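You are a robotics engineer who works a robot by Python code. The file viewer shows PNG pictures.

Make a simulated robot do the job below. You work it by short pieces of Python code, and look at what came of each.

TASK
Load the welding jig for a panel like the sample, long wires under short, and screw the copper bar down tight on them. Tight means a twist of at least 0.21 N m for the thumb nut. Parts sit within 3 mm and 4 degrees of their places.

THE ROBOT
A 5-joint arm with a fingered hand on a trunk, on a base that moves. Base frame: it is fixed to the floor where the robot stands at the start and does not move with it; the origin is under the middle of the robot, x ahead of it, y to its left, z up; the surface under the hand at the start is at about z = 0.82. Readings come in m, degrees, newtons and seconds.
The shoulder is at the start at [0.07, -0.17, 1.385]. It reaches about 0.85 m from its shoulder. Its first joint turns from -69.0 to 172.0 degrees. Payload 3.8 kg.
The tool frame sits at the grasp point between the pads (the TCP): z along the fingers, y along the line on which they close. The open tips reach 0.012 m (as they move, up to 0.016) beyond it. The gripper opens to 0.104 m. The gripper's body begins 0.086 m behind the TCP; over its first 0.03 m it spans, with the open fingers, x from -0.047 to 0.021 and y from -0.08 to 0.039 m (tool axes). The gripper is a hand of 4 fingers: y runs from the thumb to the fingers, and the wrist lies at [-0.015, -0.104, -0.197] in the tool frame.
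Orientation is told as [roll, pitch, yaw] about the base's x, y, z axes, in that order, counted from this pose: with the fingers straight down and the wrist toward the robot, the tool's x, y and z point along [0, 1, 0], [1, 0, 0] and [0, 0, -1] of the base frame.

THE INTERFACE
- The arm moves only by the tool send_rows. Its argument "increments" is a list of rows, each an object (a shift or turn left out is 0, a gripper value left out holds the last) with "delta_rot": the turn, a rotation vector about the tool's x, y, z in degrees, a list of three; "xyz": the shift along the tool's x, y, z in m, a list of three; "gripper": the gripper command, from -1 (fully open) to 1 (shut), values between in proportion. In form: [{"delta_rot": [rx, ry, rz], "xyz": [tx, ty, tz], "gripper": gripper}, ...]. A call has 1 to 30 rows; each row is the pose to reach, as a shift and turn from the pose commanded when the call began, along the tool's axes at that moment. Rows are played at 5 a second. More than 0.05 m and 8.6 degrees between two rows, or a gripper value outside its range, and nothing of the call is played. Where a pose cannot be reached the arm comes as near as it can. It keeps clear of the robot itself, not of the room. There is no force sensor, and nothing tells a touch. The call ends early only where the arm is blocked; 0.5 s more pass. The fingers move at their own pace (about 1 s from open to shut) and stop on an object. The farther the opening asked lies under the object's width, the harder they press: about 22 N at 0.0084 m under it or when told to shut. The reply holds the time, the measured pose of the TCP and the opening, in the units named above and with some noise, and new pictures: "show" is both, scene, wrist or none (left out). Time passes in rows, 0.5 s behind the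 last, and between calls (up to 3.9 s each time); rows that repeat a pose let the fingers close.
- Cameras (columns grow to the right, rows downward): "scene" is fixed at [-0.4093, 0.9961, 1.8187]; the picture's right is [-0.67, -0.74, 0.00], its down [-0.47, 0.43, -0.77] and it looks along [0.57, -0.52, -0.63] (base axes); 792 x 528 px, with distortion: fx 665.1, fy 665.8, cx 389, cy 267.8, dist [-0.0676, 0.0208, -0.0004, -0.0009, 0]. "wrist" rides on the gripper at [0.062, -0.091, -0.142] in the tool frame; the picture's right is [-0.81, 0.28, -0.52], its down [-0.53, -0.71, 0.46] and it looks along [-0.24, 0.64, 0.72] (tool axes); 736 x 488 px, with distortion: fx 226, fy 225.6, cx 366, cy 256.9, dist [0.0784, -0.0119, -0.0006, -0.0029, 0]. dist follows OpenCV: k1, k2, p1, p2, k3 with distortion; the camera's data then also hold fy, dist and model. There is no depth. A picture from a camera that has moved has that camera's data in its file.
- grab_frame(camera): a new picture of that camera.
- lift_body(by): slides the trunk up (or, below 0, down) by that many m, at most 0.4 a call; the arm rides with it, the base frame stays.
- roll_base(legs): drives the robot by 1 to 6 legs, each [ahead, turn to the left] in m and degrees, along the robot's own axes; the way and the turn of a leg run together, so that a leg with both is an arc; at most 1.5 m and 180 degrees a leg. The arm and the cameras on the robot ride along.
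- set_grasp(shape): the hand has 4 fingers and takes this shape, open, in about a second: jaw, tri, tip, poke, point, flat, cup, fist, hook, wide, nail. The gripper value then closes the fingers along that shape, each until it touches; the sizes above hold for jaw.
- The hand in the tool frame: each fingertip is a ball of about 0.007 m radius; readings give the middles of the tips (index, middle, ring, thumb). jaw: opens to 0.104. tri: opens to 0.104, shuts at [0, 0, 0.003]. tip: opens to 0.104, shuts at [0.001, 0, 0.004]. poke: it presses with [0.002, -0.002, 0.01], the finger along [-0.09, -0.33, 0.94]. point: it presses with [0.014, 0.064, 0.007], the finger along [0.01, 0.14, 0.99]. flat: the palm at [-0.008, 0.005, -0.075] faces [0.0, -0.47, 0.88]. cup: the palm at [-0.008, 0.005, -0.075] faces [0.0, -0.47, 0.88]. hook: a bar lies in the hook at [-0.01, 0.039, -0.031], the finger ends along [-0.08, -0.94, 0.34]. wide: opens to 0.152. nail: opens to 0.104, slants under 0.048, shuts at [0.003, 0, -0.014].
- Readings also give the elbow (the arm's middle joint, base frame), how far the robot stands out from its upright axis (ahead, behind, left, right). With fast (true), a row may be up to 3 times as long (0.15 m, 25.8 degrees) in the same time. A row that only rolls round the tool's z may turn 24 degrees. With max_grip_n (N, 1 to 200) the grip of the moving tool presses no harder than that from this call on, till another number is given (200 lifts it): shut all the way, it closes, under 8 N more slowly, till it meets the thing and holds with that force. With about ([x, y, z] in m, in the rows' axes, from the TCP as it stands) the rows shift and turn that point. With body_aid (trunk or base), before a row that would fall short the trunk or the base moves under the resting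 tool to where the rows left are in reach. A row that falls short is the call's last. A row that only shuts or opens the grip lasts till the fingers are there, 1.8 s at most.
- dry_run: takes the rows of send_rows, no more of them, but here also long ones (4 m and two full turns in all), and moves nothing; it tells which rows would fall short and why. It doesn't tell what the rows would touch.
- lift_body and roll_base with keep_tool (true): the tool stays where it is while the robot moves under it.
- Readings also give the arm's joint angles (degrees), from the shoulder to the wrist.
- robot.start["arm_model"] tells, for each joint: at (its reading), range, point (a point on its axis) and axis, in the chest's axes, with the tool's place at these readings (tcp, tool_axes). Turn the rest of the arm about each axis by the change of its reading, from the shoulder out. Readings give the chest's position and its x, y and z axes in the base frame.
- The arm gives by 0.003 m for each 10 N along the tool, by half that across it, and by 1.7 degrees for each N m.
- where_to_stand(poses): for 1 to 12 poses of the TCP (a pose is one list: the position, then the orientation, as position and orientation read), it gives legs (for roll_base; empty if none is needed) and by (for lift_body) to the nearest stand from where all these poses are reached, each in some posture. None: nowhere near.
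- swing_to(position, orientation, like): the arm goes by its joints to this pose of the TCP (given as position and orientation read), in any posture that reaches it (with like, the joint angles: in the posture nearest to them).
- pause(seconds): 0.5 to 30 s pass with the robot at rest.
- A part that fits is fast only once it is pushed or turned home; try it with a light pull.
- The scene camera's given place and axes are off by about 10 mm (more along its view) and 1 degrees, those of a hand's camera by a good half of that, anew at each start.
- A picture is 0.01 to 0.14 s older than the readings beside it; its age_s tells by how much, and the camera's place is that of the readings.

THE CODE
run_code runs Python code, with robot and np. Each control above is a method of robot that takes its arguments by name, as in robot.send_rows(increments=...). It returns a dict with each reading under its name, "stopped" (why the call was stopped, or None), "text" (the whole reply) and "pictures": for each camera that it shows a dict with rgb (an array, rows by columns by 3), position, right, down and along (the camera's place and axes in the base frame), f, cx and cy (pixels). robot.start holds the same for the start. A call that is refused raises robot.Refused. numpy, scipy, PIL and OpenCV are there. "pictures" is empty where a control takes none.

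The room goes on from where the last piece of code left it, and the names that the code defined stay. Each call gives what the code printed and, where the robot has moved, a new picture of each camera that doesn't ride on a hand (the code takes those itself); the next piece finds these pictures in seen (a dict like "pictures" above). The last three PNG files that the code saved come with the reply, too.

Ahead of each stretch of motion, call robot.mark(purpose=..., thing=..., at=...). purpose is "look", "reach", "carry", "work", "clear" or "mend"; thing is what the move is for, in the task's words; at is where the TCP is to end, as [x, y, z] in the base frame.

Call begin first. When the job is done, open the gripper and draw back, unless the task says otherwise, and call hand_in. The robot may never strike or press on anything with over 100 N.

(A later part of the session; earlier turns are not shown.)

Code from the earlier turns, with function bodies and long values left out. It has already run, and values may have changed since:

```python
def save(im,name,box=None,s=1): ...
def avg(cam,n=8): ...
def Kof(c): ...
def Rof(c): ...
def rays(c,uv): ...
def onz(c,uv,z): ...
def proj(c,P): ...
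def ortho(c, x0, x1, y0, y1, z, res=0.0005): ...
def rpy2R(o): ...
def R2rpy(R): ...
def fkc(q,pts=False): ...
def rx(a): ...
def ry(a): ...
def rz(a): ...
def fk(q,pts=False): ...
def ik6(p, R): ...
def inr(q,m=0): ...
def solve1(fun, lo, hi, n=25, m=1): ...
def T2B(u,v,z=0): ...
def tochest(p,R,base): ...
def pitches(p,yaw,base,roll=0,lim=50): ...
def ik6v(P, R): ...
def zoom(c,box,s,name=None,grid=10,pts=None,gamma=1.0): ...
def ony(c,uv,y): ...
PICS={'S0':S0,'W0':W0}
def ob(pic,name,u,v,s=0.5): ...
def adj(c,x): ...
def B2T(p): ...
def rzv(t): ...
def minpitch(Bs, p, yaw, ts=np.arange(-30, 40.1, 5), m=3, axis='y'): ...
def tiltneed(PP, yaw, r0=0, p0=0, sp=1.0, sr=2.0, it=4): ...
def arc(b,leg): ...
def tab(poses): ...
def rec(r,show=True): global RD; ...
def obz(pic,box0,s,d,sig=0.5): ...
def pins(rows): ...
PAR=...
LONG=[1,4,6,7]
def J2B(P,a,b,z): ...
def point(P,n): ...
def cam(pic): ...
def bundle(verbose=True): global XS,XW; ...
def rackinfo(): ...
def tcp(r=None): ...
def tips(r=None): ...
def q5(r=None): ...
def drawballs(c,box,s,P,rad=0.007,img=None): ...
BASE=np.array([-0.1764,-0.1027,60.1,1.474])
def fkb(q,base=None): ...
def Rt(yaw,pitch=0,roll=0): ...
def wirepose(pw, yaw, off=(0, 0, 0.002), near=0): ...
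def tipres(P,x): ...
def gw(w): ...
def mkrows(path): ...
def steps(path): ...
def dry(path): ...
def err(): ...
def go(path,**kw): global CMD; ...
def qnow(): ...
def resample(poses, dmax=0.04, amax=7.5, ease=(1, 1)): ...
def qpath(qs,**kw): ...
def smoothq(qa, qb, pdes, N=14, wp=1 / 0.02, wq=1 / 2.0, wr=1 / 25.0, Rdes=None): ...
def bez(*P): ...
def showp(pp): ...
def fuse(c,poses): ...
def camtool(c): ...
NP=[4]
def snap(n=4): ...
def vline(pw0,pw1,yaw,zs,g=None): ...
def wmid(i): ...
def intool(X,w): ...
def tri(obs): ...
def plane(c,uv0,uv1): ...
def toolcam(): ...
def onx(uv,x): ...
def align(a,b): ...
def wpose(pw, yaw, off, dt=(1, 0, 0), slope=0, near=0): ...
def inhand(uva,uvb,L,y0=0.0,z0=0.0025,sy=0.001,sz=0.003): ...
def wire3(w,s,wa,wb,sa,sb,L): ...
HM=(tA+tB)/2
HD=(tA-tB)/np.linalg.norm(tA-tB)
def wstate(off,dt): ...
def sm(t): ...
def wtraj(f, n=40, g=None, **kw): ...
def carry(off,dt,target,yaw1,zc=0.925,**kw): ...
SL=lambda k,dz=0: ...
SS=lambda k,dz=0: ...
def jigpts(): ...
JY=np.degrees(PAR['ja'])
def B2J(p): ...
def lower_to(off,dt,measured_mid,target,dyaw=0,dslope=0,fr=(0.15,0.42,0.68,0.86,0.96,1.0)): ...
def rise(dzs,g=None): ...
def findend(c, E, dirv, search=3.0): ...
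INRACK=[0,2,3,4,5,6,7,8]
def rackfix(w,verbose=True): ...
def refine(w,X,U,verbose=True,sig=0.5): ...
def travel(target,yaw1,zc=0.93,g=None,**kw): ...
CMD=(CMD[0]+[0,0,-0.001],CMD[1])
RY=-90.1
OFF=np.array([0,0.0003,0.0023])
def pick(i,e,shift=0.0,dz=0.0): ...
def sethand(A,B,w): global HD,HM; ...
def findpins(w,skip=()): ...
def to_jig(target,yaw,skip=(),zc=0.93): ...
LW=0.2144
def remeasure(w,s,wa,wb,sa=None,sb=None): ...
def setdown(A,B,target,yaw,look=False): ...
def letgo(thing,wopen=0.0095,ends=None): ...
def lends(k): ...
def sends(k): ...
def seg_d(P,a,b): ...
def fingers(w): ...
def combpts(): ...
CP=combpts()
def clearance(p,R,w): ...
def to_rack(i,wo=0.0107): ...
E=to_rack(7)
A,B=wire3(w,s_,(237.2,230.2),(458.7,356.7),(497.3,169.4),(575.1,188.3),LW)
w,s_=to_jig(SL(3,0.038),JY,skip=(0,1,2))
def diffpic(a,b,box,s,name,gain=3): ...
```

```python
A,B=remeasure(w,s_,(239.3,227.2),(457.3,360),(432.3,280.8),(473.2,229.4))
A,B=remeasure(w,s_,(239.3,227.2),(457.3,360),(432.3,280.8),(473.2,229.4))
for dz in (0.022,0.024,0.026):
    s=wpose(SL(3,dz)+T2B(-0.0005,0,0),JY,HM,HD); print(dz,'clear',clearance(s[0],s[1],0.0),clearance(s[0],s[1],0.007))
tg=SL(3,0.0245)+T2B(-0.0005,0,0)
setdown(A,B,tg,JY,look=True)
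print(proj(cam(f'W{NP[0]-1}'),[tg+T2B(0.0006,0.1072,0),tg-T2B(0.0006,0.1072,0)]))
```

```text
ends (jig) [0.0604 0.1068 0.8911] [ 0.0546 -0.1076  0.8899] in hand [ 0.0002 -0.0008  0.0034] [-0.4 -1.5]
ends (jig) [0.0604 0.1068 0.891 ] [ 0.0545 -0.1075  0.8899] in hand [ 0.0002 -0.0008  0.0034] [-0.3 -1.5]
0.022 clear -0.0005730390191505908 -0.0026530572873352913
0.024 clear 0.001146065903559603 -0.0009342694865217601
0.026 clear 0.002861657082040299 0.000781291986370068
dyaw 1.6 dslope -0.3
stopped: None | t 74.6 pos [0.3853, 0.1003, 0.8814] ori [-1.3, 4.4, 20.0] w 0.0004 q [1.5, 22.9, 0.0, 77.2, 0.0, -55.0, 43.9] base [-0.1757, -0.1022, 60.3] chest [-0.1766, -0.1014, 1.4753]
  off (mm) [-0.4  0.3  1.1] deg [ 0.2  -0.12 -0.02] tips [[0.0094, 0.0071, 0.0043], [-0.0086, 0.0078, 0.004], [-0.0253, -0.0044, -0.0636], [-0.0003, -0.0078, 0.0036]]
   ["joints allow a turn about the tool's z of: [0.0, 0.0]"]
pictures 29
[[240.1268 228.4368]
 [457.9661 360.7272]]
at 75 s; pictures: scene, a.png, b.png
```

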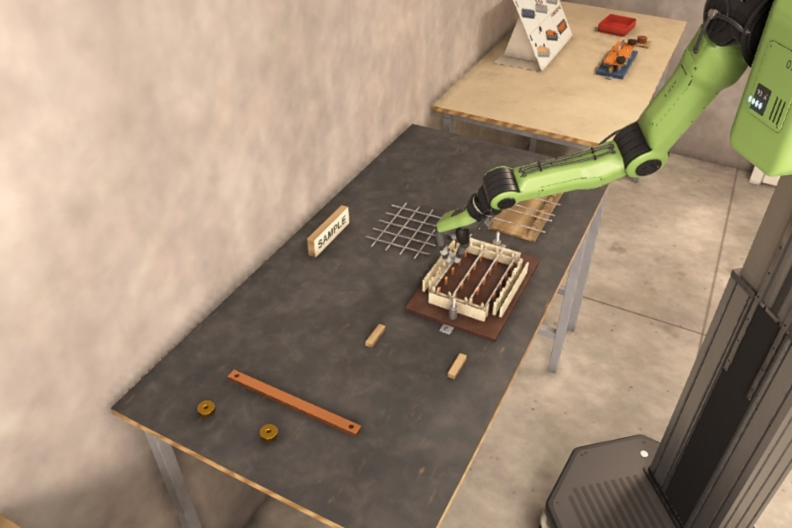

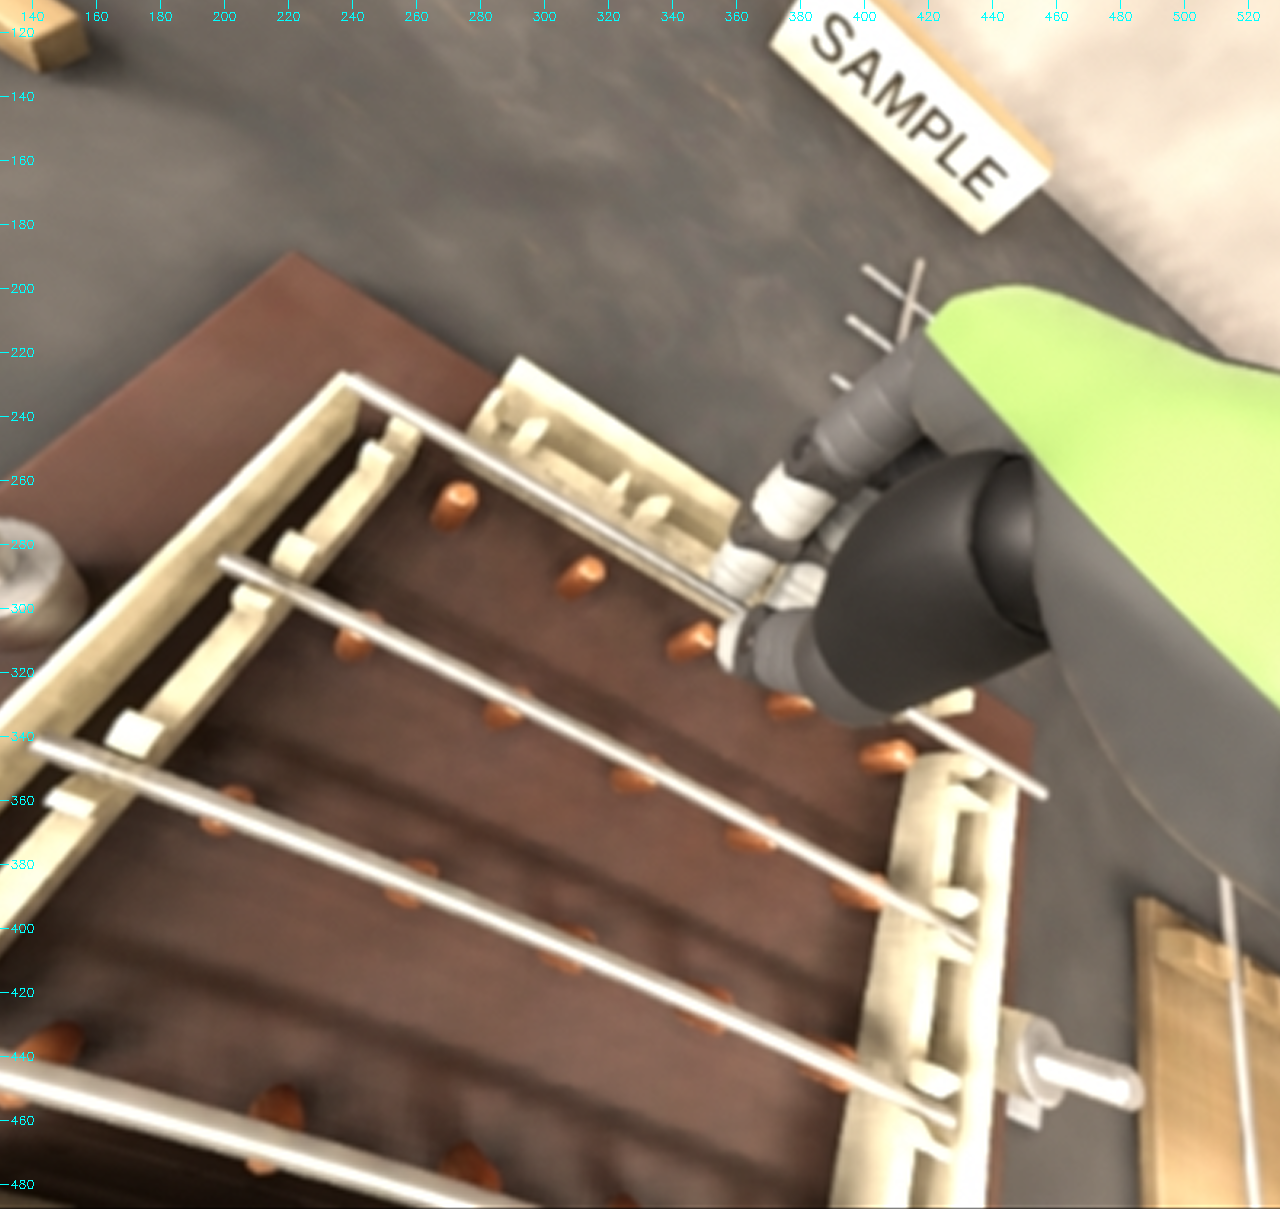

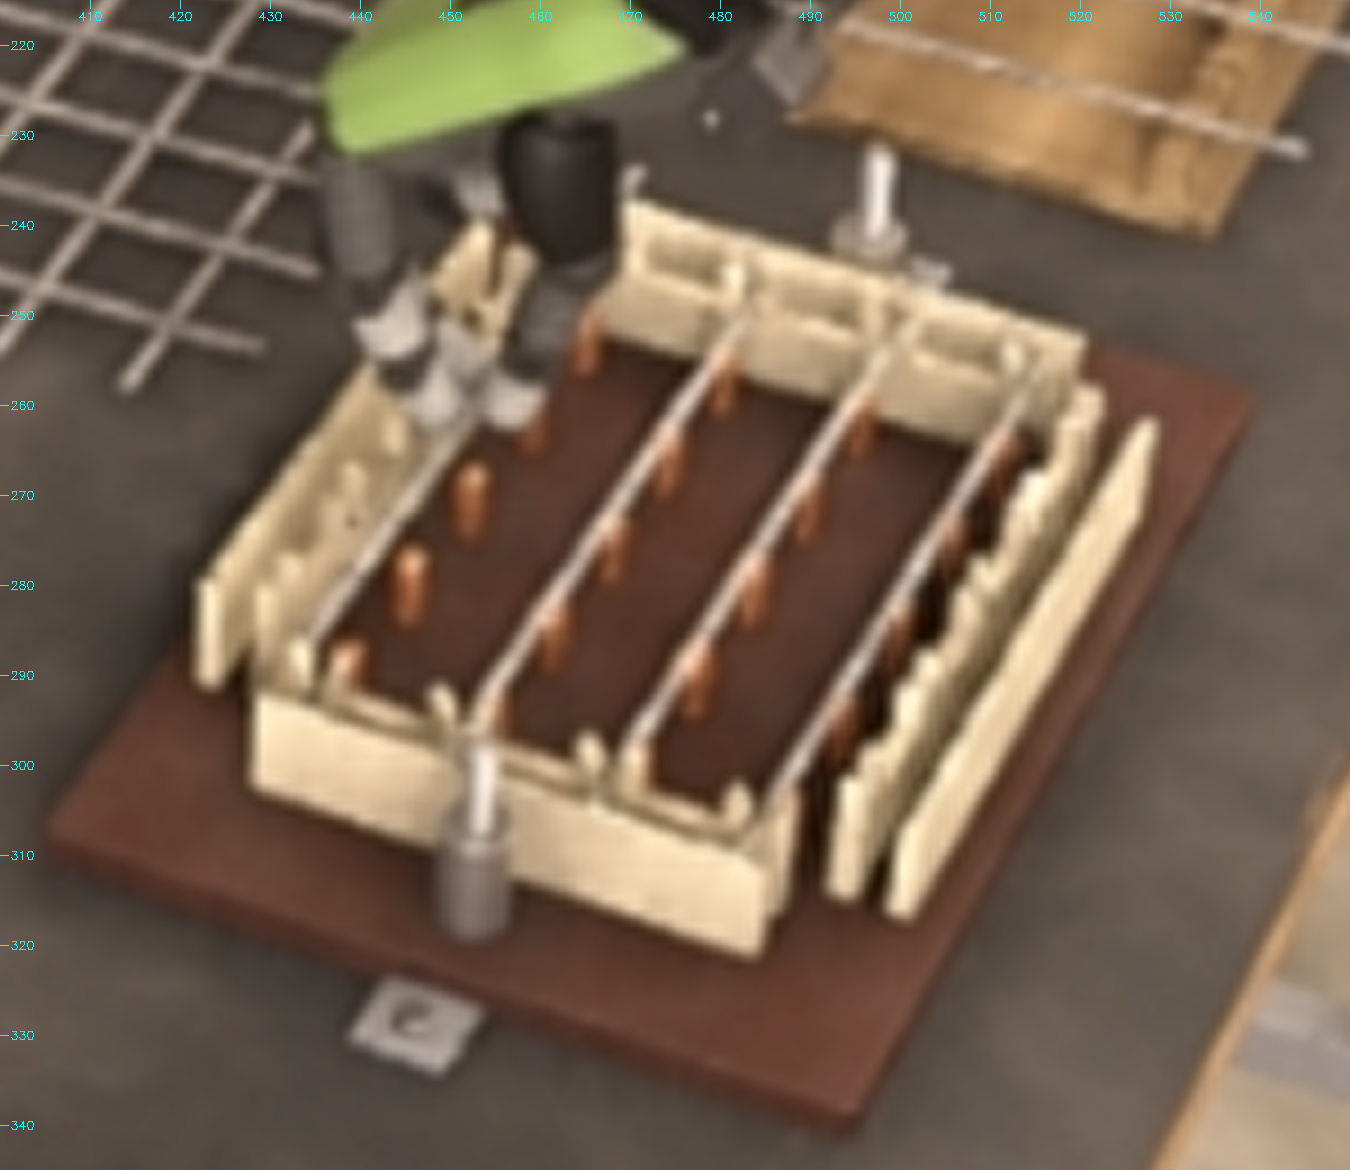

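```python
w,s_='W29','S29'; X,U=findpins(w,(0,1,2)); refine(w,X,U,sig=0.8)
A,B=remeasure(w,s_,(238.7,228.2),(457,358.7),None,(470.8,233.8))
print(proj(cam(s_),[A,B]))
if abs(B2J(A)[0]-0.0575)<0.002 and abs(B2J(B)[0]-0.0575)<0.002:
    w,s_=letgo('long wire',wopen=0.0075,ends=lends(0)+lends(1)+lends(2)+lends(3))
```

```text
refined 2 pts, res [0.3 0.2] hand off (table mm) [ 0.4 -0.9  0.5] deg [ 0.08 -0.19 -0.05]
ends (jig) [0.0564 0.107  0.8771] [ 0.0584 -0.1074  0.8764] in hand [ 0.0003 -0.0003  0.0041] [-0.8 -1.5]
[[433.6969 286.3415]
 [470.9837 233.5832]]
stopped: None | t 76.6 pos [0.3863, 0.1007, 0.9129] ori [-1.4, 2.8, 19.8] w 0.0078 q [-0.5, 24.7, 0.0, 85.2, 0.0, -60.2, 45.4] base [-0.1757, -0.1022, 60.3] chest [-0.1767, -0.1014, 1.4753]
  off (mm) [0.6 0.7 0.6] deg [ 0.03  0.06 -0.26] tips [[0.0094, 0.0103, 0.0037], [-0.0089, 0.011, 0.003], [-0.0245, -0.0071, -0.0547], [-0.0001, -0.011, 0.0028]]
   ["joints allow a turn about the tool's z of: [0.0, 0.0]"]
pictures 30
at 77 s; pictures: scene, a.png, b.png
```

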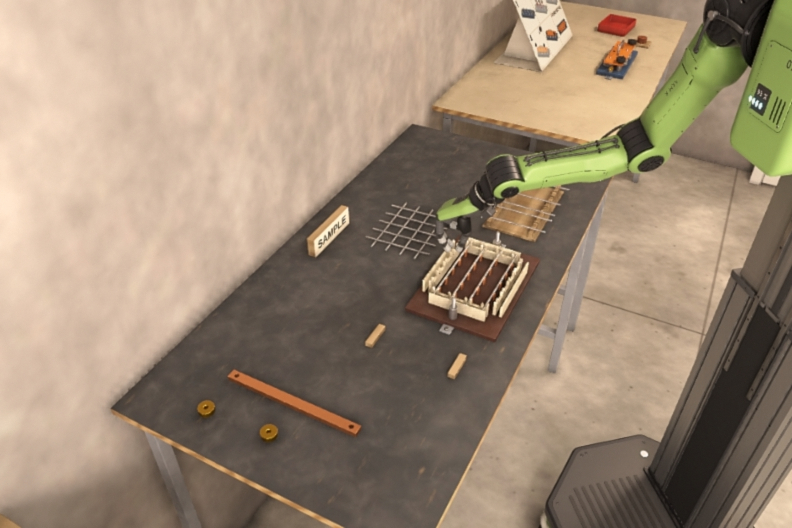

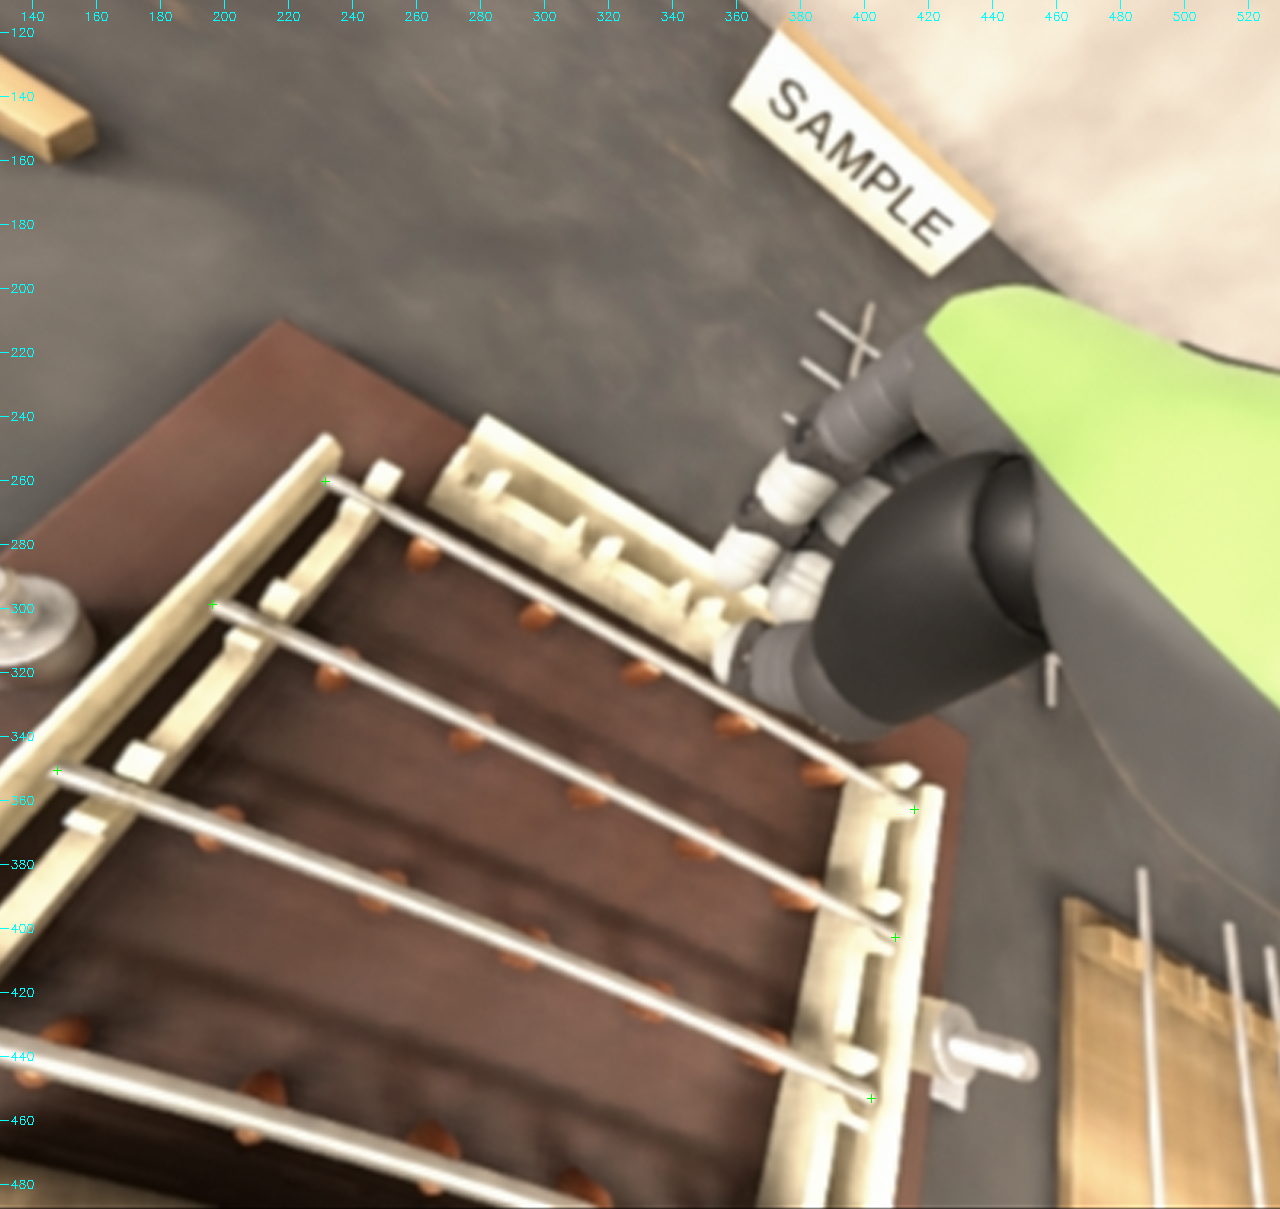

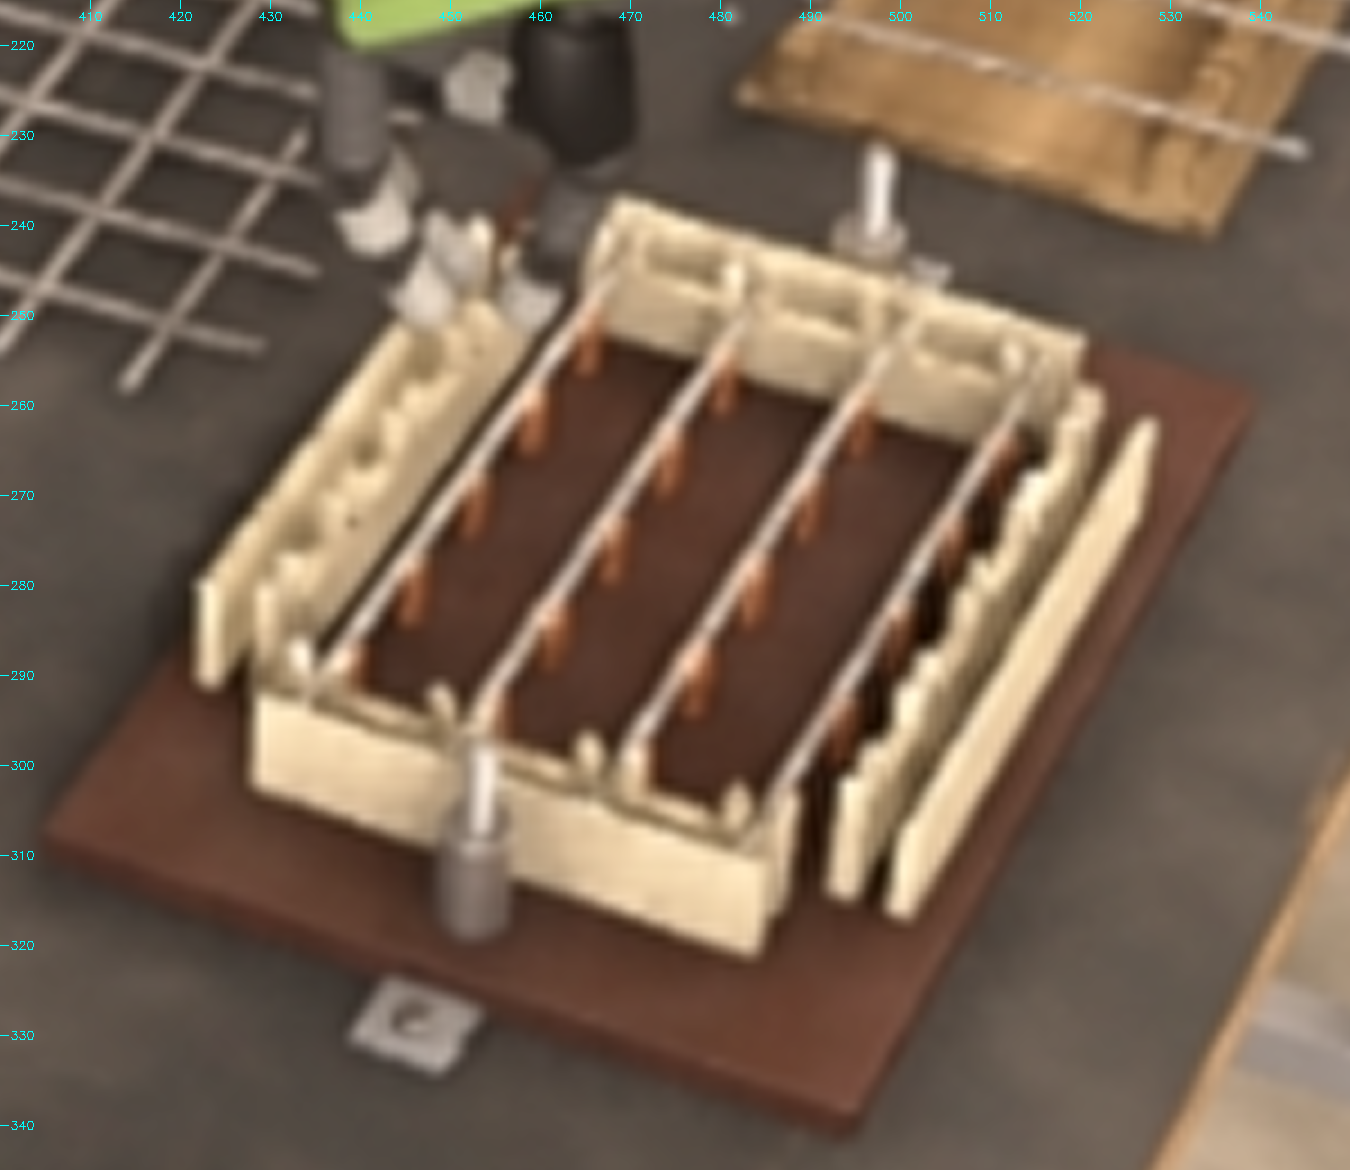

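```python
B0=BASE.copy(); BASE[3]-=0.025
print([[None if s is None else (round(s[2]),s[3].round().astype(int).tolist()) for s in [wpose(wmid(i)+[0,0,dz],RY,OFF) for dz in (0,)]] for i in (8,5,0)])
for k in range(5): print(k,[None if s is None else (round(s[2]),s[3].round().astype(int).tolist()) for s in [wpose(SS(k,dz),JY-90,OFF) for dz in (0.003,0.03,0.06)]])
print([None if s is None else (round(s[2]),s[3].round().astype(int).tolist()) for s in [wpose(T2B(0.338,v,0.92),-90,OFF) for v in (-0.1,-0.17,-0.25,-0.35)]])
BASE[:]=B0
```

```text
[[(-16, [-5, 43, 37, -64, 121])], [(-13, [-7, 40, 54, -78, 123])], [(-5, [-4, 33, 68, -90, 124])]]
0 [(9, [5, 23, 76, -98, 124]), (7, [4, 24, 82, -104, 124]), (6, [4, 26, 87, -110, 124])]
1 [(12, [7, 20, 75, -98, 125]), (11, [7, 21, 81, -104, 124]), (10, [7, 22, 87, -110, 124])]
2 [(16, [9, 18, 74, -97, 125]), (15, [9, 18, 80, -103, 125]), (14, [9, 19, 86, -109, 124])]
3 [(19, [12, 15, 73, -96, 125]), (18, [12, 15, 79, -102, 125]), (18, [12, 16, 84, -108, 125])]
4 [(23, [15, 12, 70, -94, 126]), (22, [14, 13, 76, -100, 126]), (21, [14, 13, 82, -106, 125])]
[(8, [5, 24, 88, -111, 123]), (0, [0, 30, 88, -110, 123]), (-8, [-5, 36, 85, -107, 124]), (-17, [-11, 42, 78, -101, 125])]
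at 77 s; pictures: none, as the robot has not moved
```

```python
def trunk(by):
    global CMD
    r=rec(robot.lift_body(by=by)); CMD=(CMD[0]+[0,0,by],CMD[1]); BASE[3]+=by; e=err(); print('  off (mm)',e[0].round(1),'deg',e[1].round(2)); return r
OFF=np.array([0,0.0003,0.0018]); LW=0.175
robot.mark(purpose='reach',thing='short wire',at=wmid(8).tolist())
path=travel(wmid(8)+[0,0,0.049],RY,zc=0.935,g=gw(0.012)); r=dry(path); assert 'would fall short' not in r
go(path); trunk(-0.025)
w,s=snap(4); E=rackfix(w)
zoom(PICS[w],(150,130,500,420),3.5,'a.png',20,proj(cam(w),[point(PAR,f'w{k}{x}') for k in INRACK for x in 'ab']))
```

```text
15 rows, max step [0.0364 7.1222] every row is in reach
stopped: None | t 80.4 pos [0.4891, -0.3451, 0.8977] ori [0.2, -19.1, -69.4] w 0.0121 q [-10.2, 45.0, 0.0, 46.6, 0.0, -71.5, 123.2] base [-0.1758, -0.1022, 60.3] chest [-0.1765, -0.1014, 1.4753]
  off (mm) [-0.2 -1.3  0.4] deg [-0.02 -0.21  0.17] tips [[0.0093, 0.013, 0.0044], [-0.0087, 0.0136, 0.004], [-0.0245, -0.0071, -0.0547], [-0.0012, -0.0138, 0.003]]
   ["joints allow a turn about the tool's z of: [0.0, -10.0]"]
stopped: None | t 81.4 pos [0.489, -0.3447, 0.8738] ori [0.2, -19.1, -69.4] w 0.0121 q [-10.2, 45.0, 0.0, 46.8, 0.0, -71.6, 123.2] base [-0.1757, -0.1022, 60.3] chest [-0.1756, -0.1012, 1.4513]
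  off (mm) [-0.3 -0.9  1.5] deg [-0.02 -0.21  0.17]
pictures 31
refined 3 pts, res [0.2 0.6 0.2] hand off (table mm) [-0.5 -0.9  1. ] deg [-0.13 -0.17  0.16]
at 81 s; pictures: scene, a.png
```

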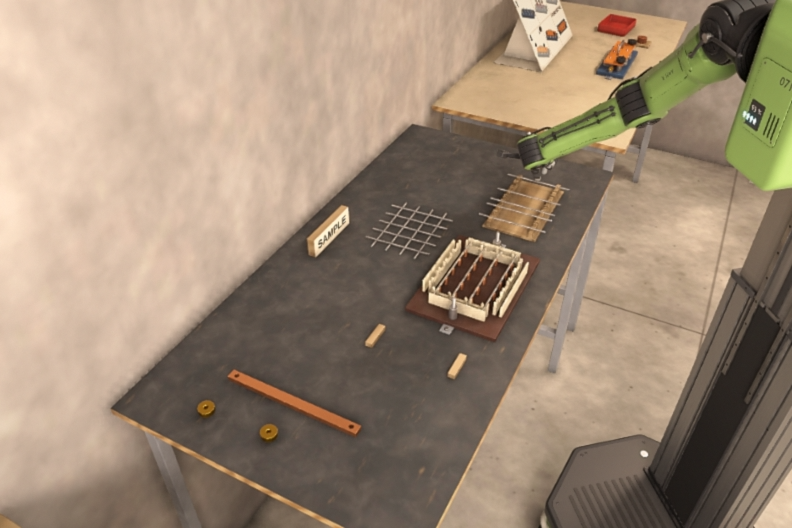

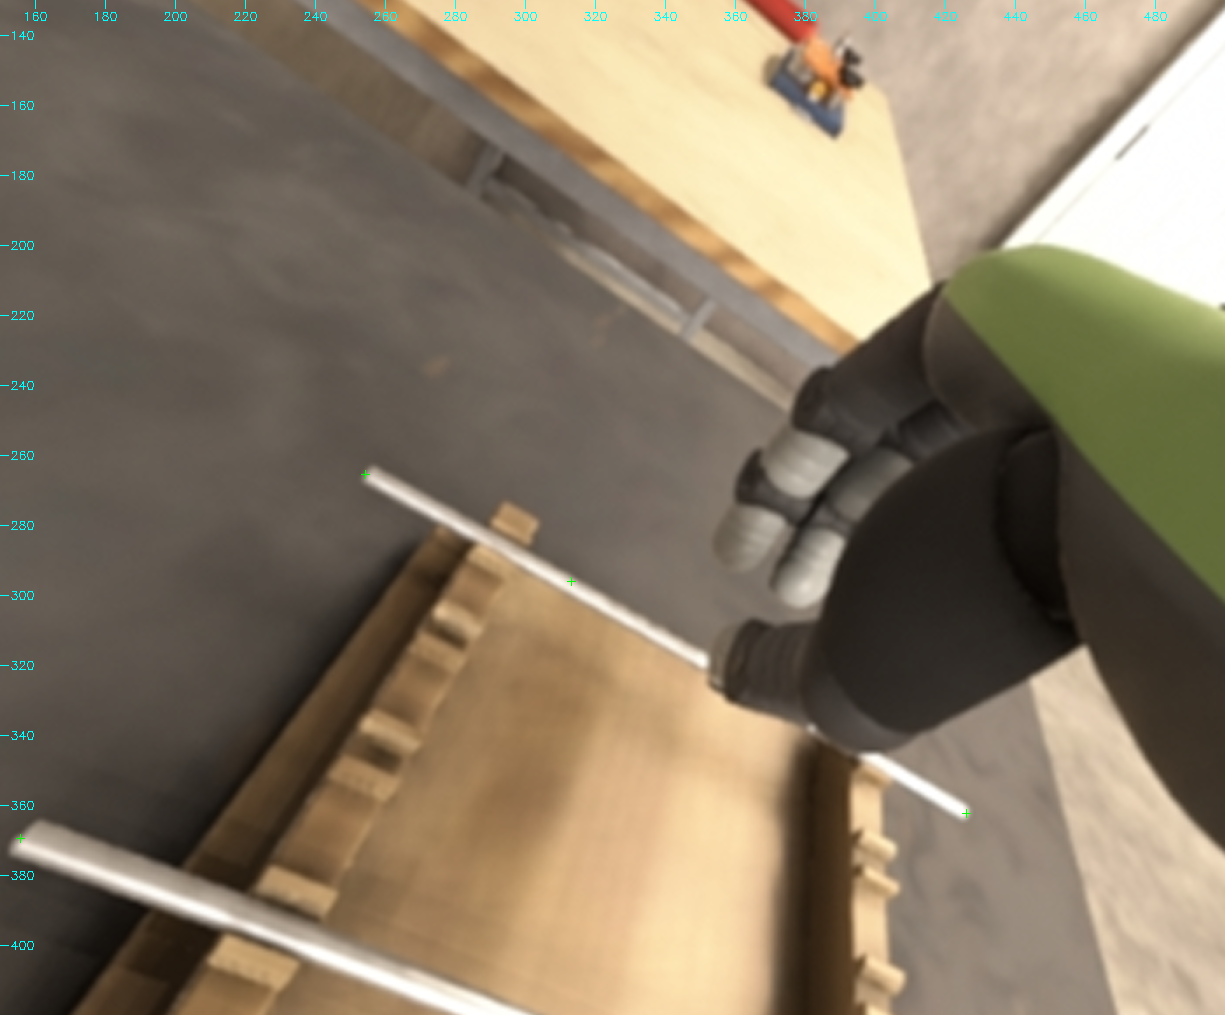

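```python
_fe=findend
def findend(c,E,dirv,search=3.0):
    v=E-c['position']
    if v@c['along']/np.linalg.norm(v)<0.55: return None
    return _fe(c,E,dirv,search)
_rf=refine
def refine(w,X,U,verbose=True,sig=0.5):
    if len(X)==0:
        return camtool(PICS[w])[0]-CMD[0]
    return _rf(w,X,U,verbose,sig)
DEST=SS(0,0.016)
w,s_=pick(8,E)
```

```text
stopped: None | t 84.4 pos [0.489, -0.3447, 0.8495] ori [-0.1, -15.5, -69.3] w 0.0006 q [-5.0, 43.3, 0.0, 36.8, 0.0, -63.5, 120.5] base [-0.1757, -0.1022, 60.3] chest [-0.1752, -0.1013, 1.4513]
  off (mm) [-0.4 -1.8  2.1] deg [-0.19  0.03  0.17] tips [[0.0094, 0.0066, 0.0036], [-0.0091, 0.0071, 0.0038], [-0.025, -0.0054, -0.0637], [0.0002, -0.0082, 0.003]]
   ["joints allow a turn about the tool's z of: [10.0, -10.0]"]
stopped: None | t 85.6 pos [0.4881, -0.3448, 0.8736] ori [-0.1, -19.0, -69.4] w 0.0001 q [-10.1, 45.0, 0.0, 46.8, 0.0, -71.7, 123.0] base [-0.1757, -0.1022, 60.3] chest [-0.1753, -0.1014, 1.4513]
  off (mm) [-1.3 -2.   0.3] deg [0.06 0.12 0.07] tips [[0.0094, 0.0066, 0.0036], [-0.0091, 0.0071, 0.0038], [-0.025, -0.0054, -0.0637], [0.0002, -0.0082, 0.003]]
   ["joints allow a turn about the tool's z of: [20.0, 0.0]"]
pictures 32
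refined 1 pts, res [0.1] hand off (table mm) [-0.5 -1.8  0.6] deg [-0.    0.01  0.14]
at 86 s; pictures: scene, a.png, b.png
```

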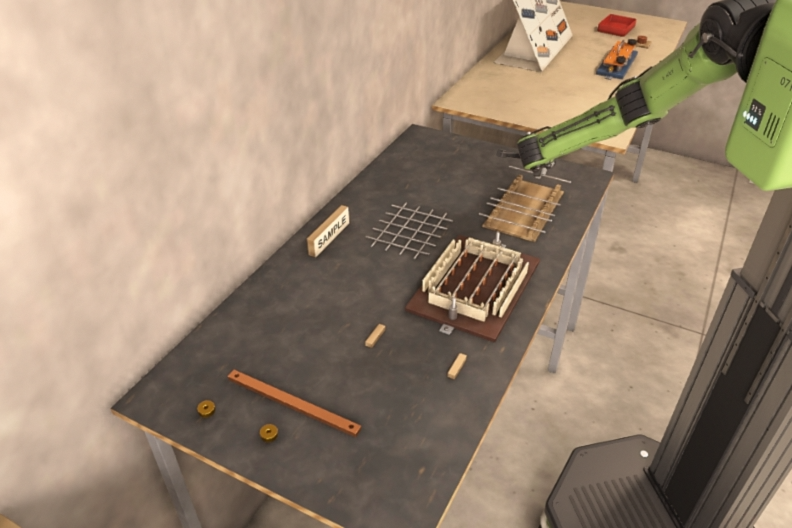

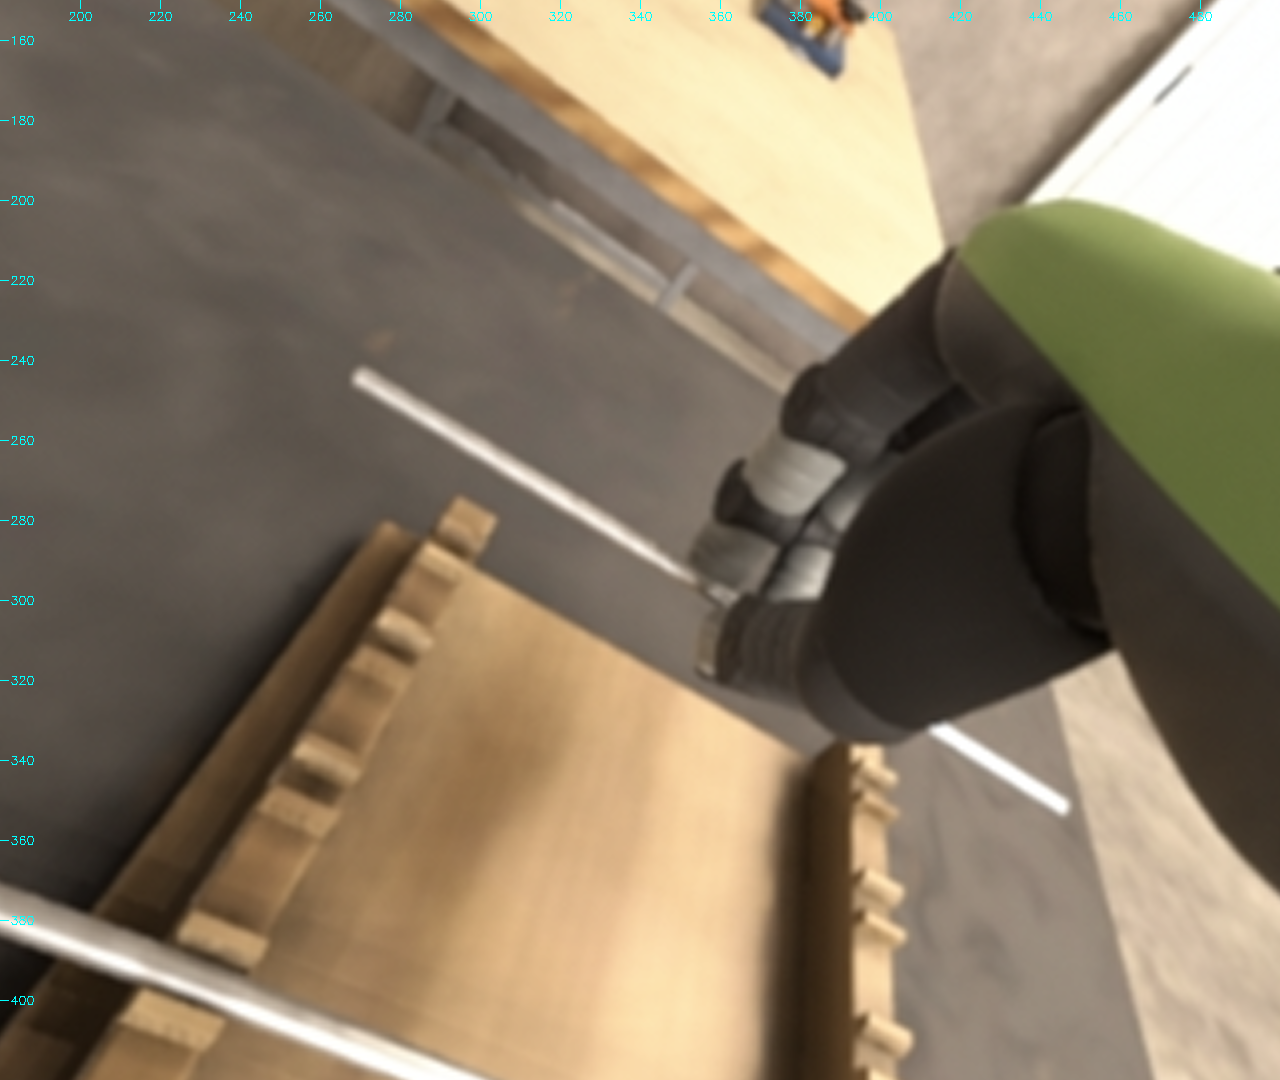

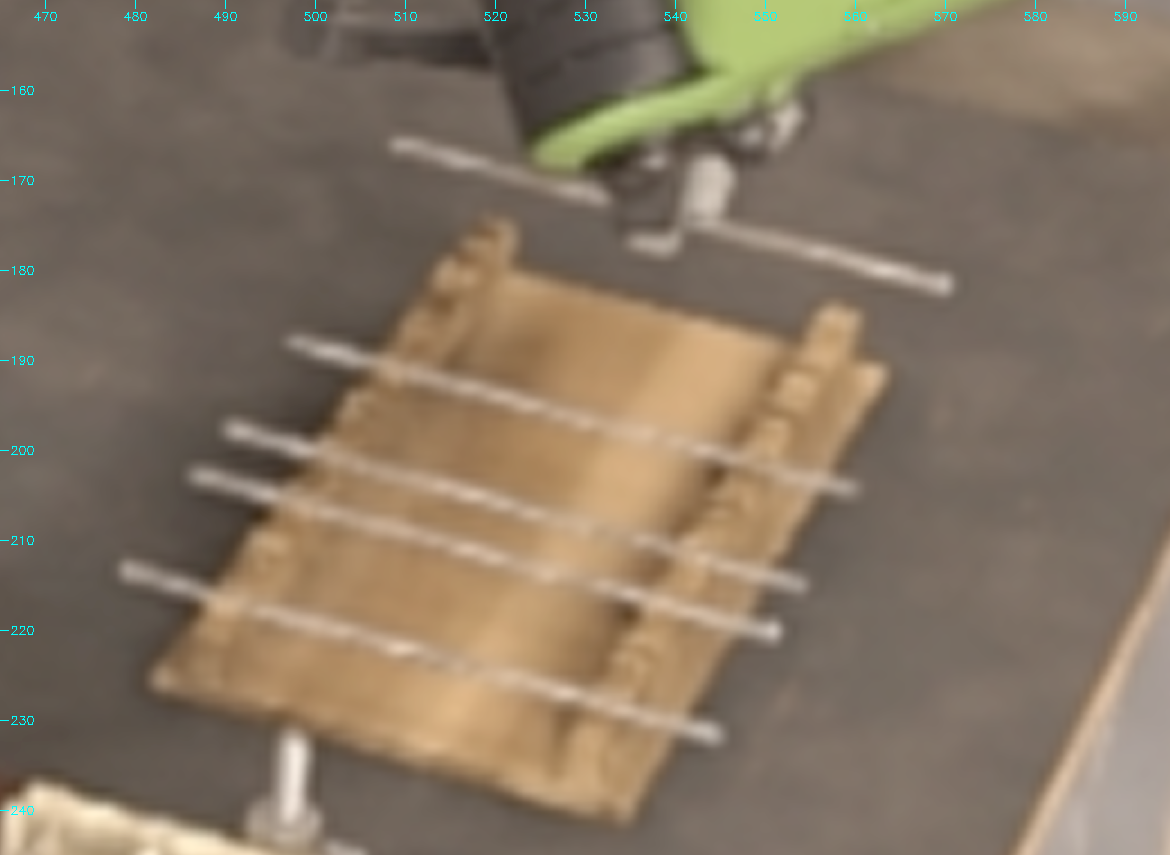

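```python
CP=np.vstack([CP,[J2B(PAR,0.004*np.cos(a),sg*PAR['sd']+0.004*np.sin(a),z) for sg in (1,-1) for a in np.arange(0,6.28,0.8) for z in (0.865,0.875,0.8855)]])
def to_jig(target,yaw,skip=(),zc=0.92):
    path=carry(HM,HD,target,yaw,zc=zc,dmax=0.03,amax=6.5); r=dry(path); assert 'would fall short' not in r
    pr=[CMD]+path; cl=min(clearance(a[0]+(b[0]-a[0])*t,b[1],0.002) for a,b in zip(pr[:-1],pr[1:]) for t in (0.33,0.66,1)); print('least clearance',round(cl,4)); assert cl>0.008
    go(path); w,s=snap(6)
    p,R=camtool(PICS[w]); E=[p+R@(HM+HD*LW/2),p+R@(HM-HD*LW/2)]
    print('ends (jig)',B2J(E[0]),B2J(E[1]),'px',proj(cam(w),E).round(1).ravel(),proj(cam(s),E).round(1).ravel())
    zoom(PICS[w],(130,110,530,488),3.2,'a.png',20,proj(cam(w),[point(PAR,n) for n in ('k0','st0','c00','c10')]+[e for k in range(4) for e in lends(k)[1:]]+E)); zoom(PICS[s],(400,215,550,345),9,'b.png',10,proj(cam(s),E))
    return w,s
A,B=wire3(w,s_,(268.7,243.5),(447,352.2),(508.2,165.8),(570.8,181.7),LW); sethand(A,B,w)
w,s_=to_jig(SS(0,0.036),JY-90,zc=0.923)
```

```text
world [ 0.4238 -0.4936  0.8732] [ 0.2487 -0.4933  0.8723] tool mid [-0.0008 -0.0016  0.0006] yaw,slope in hand [ 0.3 -0.3]
15 rows, max step [0.0299 3.2952] every row is in reach
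least clearance 0.0162
stopped: None | t 89.0 pos [0.3593, 0.0062, 0.8926] ori [-0.4, 6.8, -69.3] w 0.0001 q [3.8, 24.6, 0.0, 82.0, 0.0, -104.3, 123.7] base [-0.1758, -0.1022, 60.3] chest [-0.1751, -0.1011, 1.4513]
  off (mm) [-0.2 -0.6 -0.4] deg [-0.12  0.15  0.19] tips [[0.0094, 0.0066, 0.0036], [-0.0085, 0.0076, 0.004], [-0.025, -0.0054, -0.0637], [0.0002, -0.0082, 0.003]]
   ["joints allow a turn about the tool's z of: [0.0, 0.0]"]
pictures 33
ends (jig) [ 0.0875 -0.0772  0.8914] [-0.0875 -0.0776  0.8919] px [268.6 243.6 446.9 352.2] [455.  231.8 526.4 252.9]
at 89 s; pictures: scene, a.png, b.png
```

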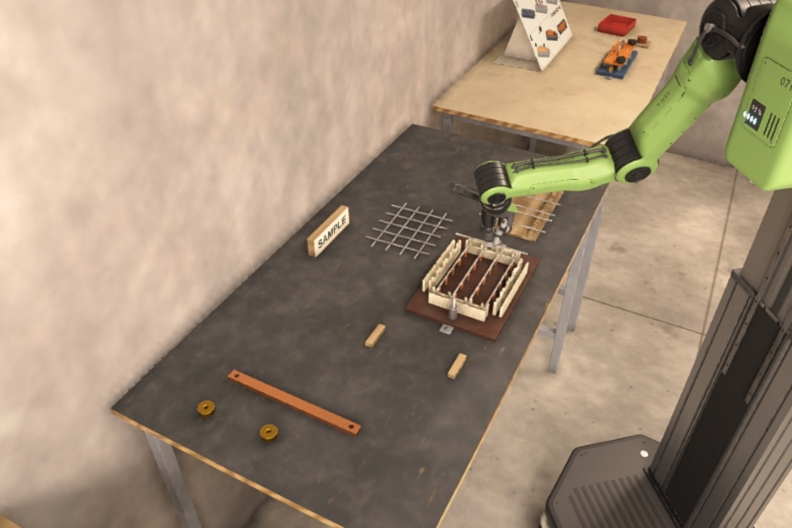

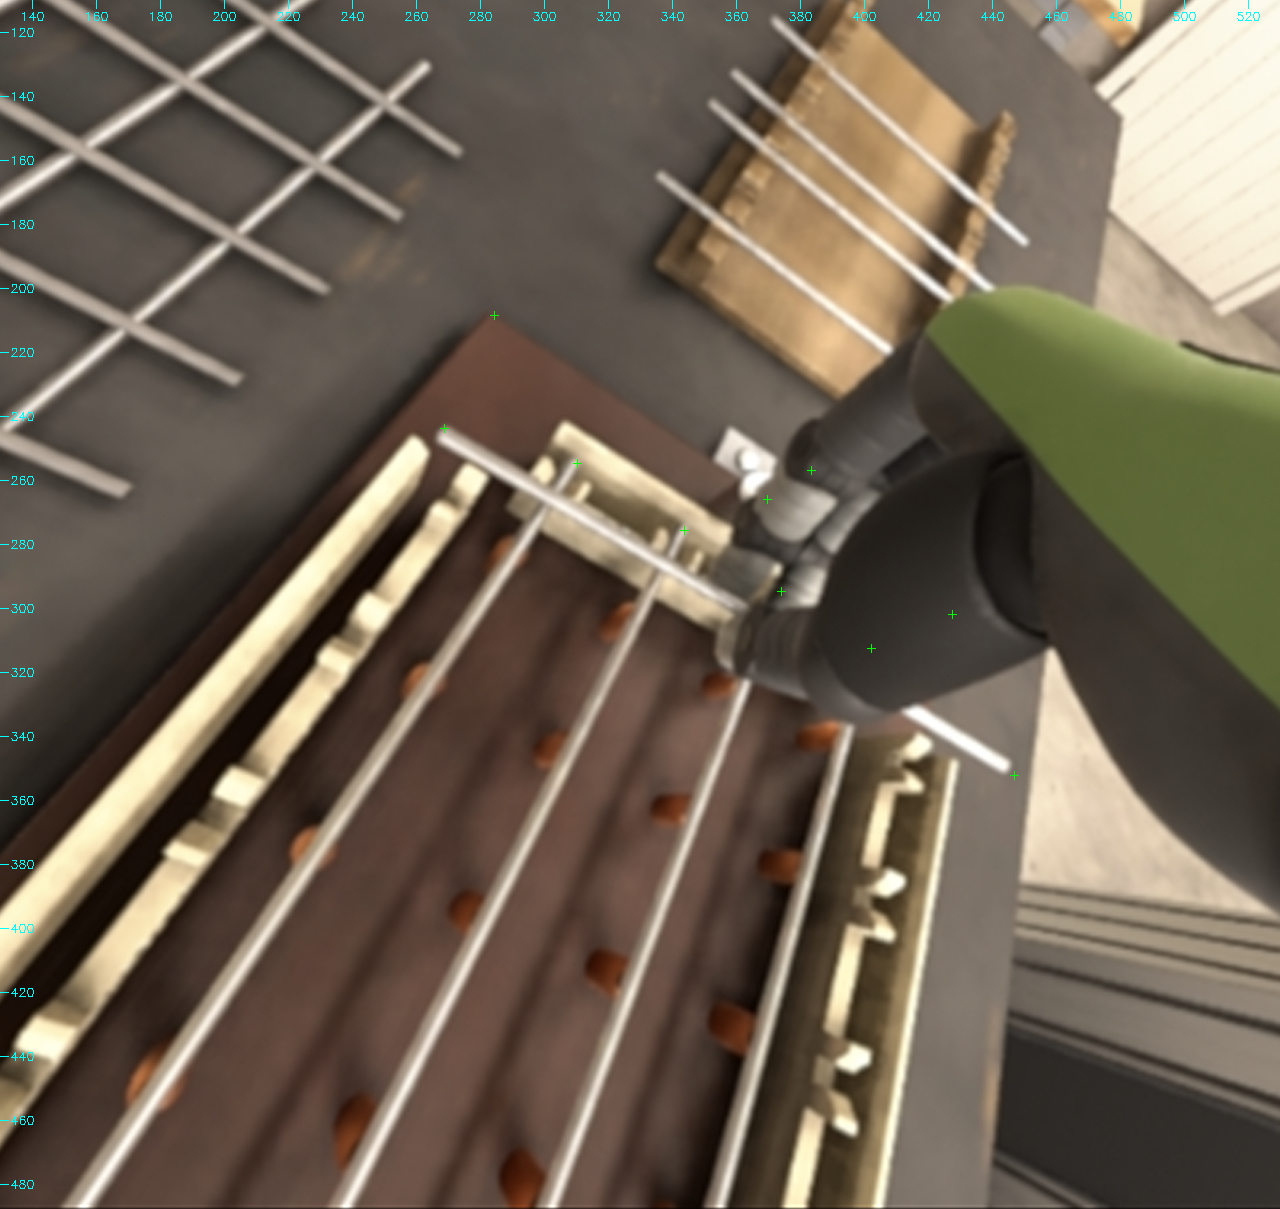

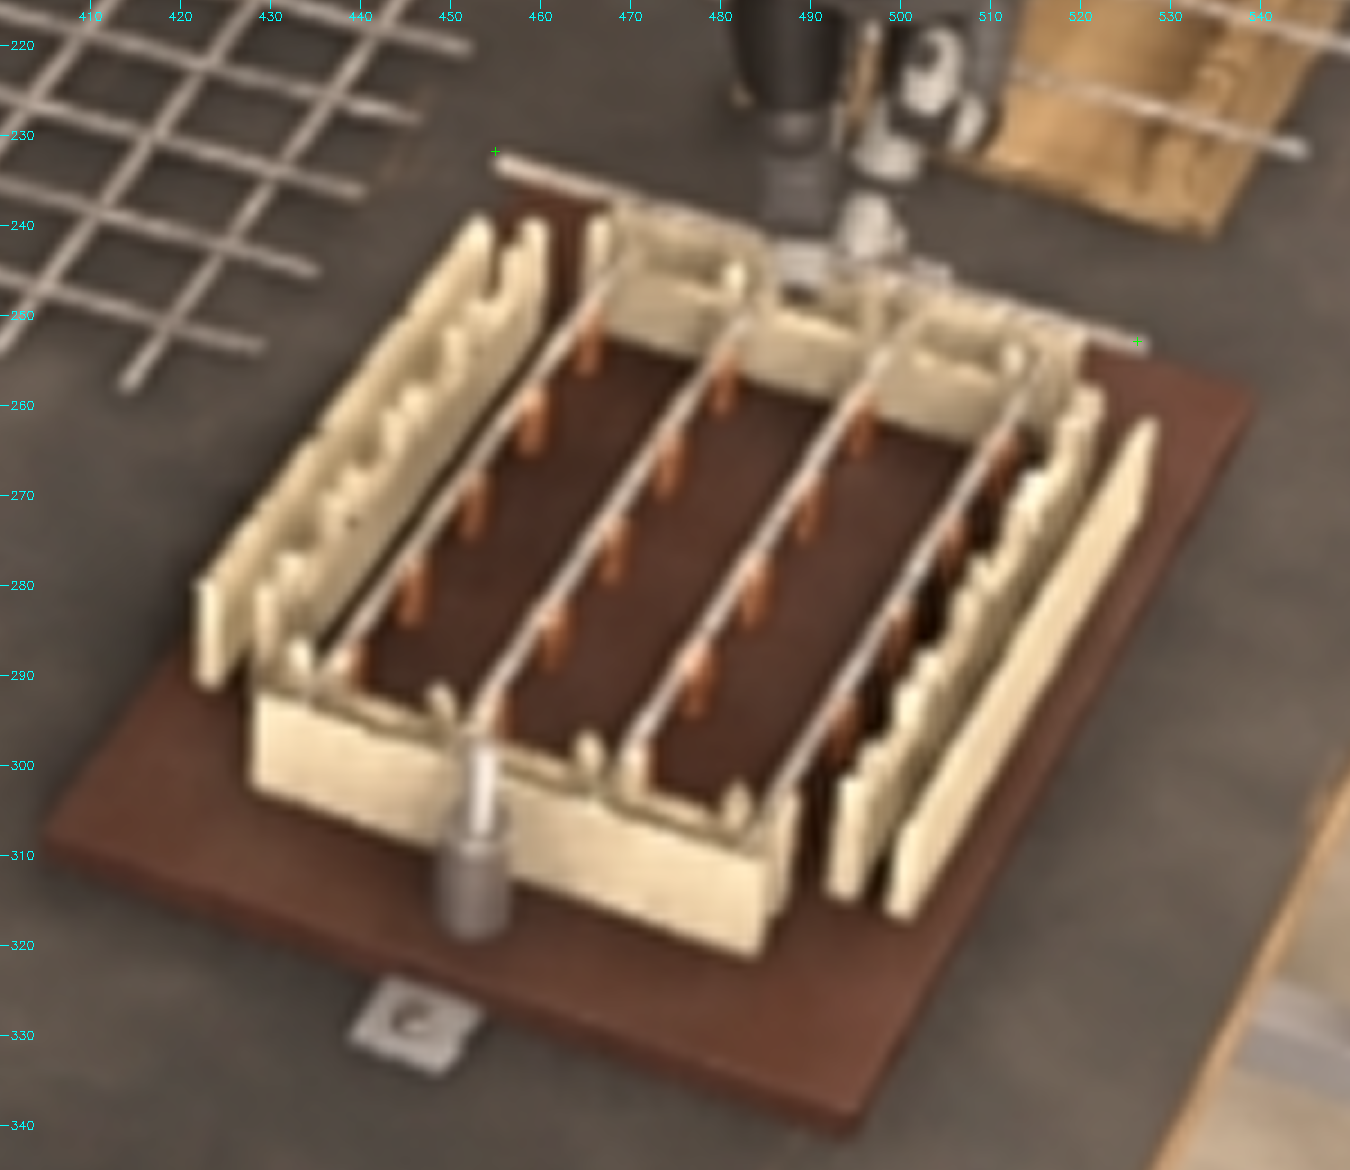

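```python
def scenefix(w):
    c=cam(w); X=[];U=[]; ud=T2B(1,0,0)
    L=[(point(PAR,f'w{i}a'),-ud) for i in INRACK]+[(point(PAR,n),ud) for n in ('s4b','s3b')]+[(point(PAR,'l3'),T2B(0,1,0))]
    for E,dv in L:
        u=findend(c,E,dv)
        if u is not None: X.append(E);U.append(u)
    return refine(w,X,U)
scenefix(w)
A,B=remeasure(w,s_,(267,245.8),(445.4,350),(455,232.8),(527.5,253.7))
A,B=remeasure(w,s_,(267,245.8),(445.4,350),(455,232.8),(527.5,253.7))
def lowest(f,yaw,lo=0.003):
    for dz in np.arange(lo,0.035,0.001):
        s=wpose(f(dz),yaw,HM,HD)
        if clearance(s[0],s[1],0.007)>-0.0003: return dz
dz=lowest(lambda z:SS(0,z)+T2B(0,0.0005,0),JY-90); print(dz)
setdown(A,B,SS(0,dz)+T2B(0,0.0005,0),JY-90,look=True)
print(proj(cam(f'W{NP[0]-1}'),np.array(sends(0))+[0,0,dz]),proj(cam('S0'),np.array(sends(0))+[0,0,dz]))
```

```text
refined 7 pts, res [0.3 0.7 0.2 0.1 0.5 0.6 0.9] hand off (table mm) [-1.1 -1.8 -1.2] deg [-0.06  0.22  0.05]
ends (jig) [ 0.0864 -0.0766  0.8896] [-0.0889 -0.0802  0.8892] in hand [-0.0009 -0.001   0.0026] [-0.9 -0.5]
ends (jig) [ 0.0864 -0.0766  0.8894] [-0.089  -0.0804  0.8889] in hand [-0.001  -0.0009  0.0028] [-1.  -0.5]
0.017
dyaw -1.23 dslope -0.18
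stopped: None | t 90.2 pos [0.3584, 0.0084, 0.8767] ori [-0.6, 7.3, -71.0] w 0.0001 q [5.0, 23.7, 0.0, 77.8, 0.0, -101.8, 124.7] base [-0.1757, -0.1022, 60.3] chest [-0.1752, -0.1011, 1.4513]
  off (mm) [-1.4 -1.4 -0.7] deg [-0.32  0.09 -0.26] tips [[0.0094, 0.0066, 0.0036], [-0.0085, 0.0076, 0.004], [-0.025, -0.0054, -0.0637], [0.0002, -0.0082, 0.003]]
   ["joints allow a turn about the tool's z of: [0.0, 0.0]"]
pictures 34
[[268.1186 246.2114]
 [445.0756 348.3362]] [[454.4244 238.1332]
 [525.1604 259.5616]]
at 90 s; pictures: scene, a.png, b.png
```

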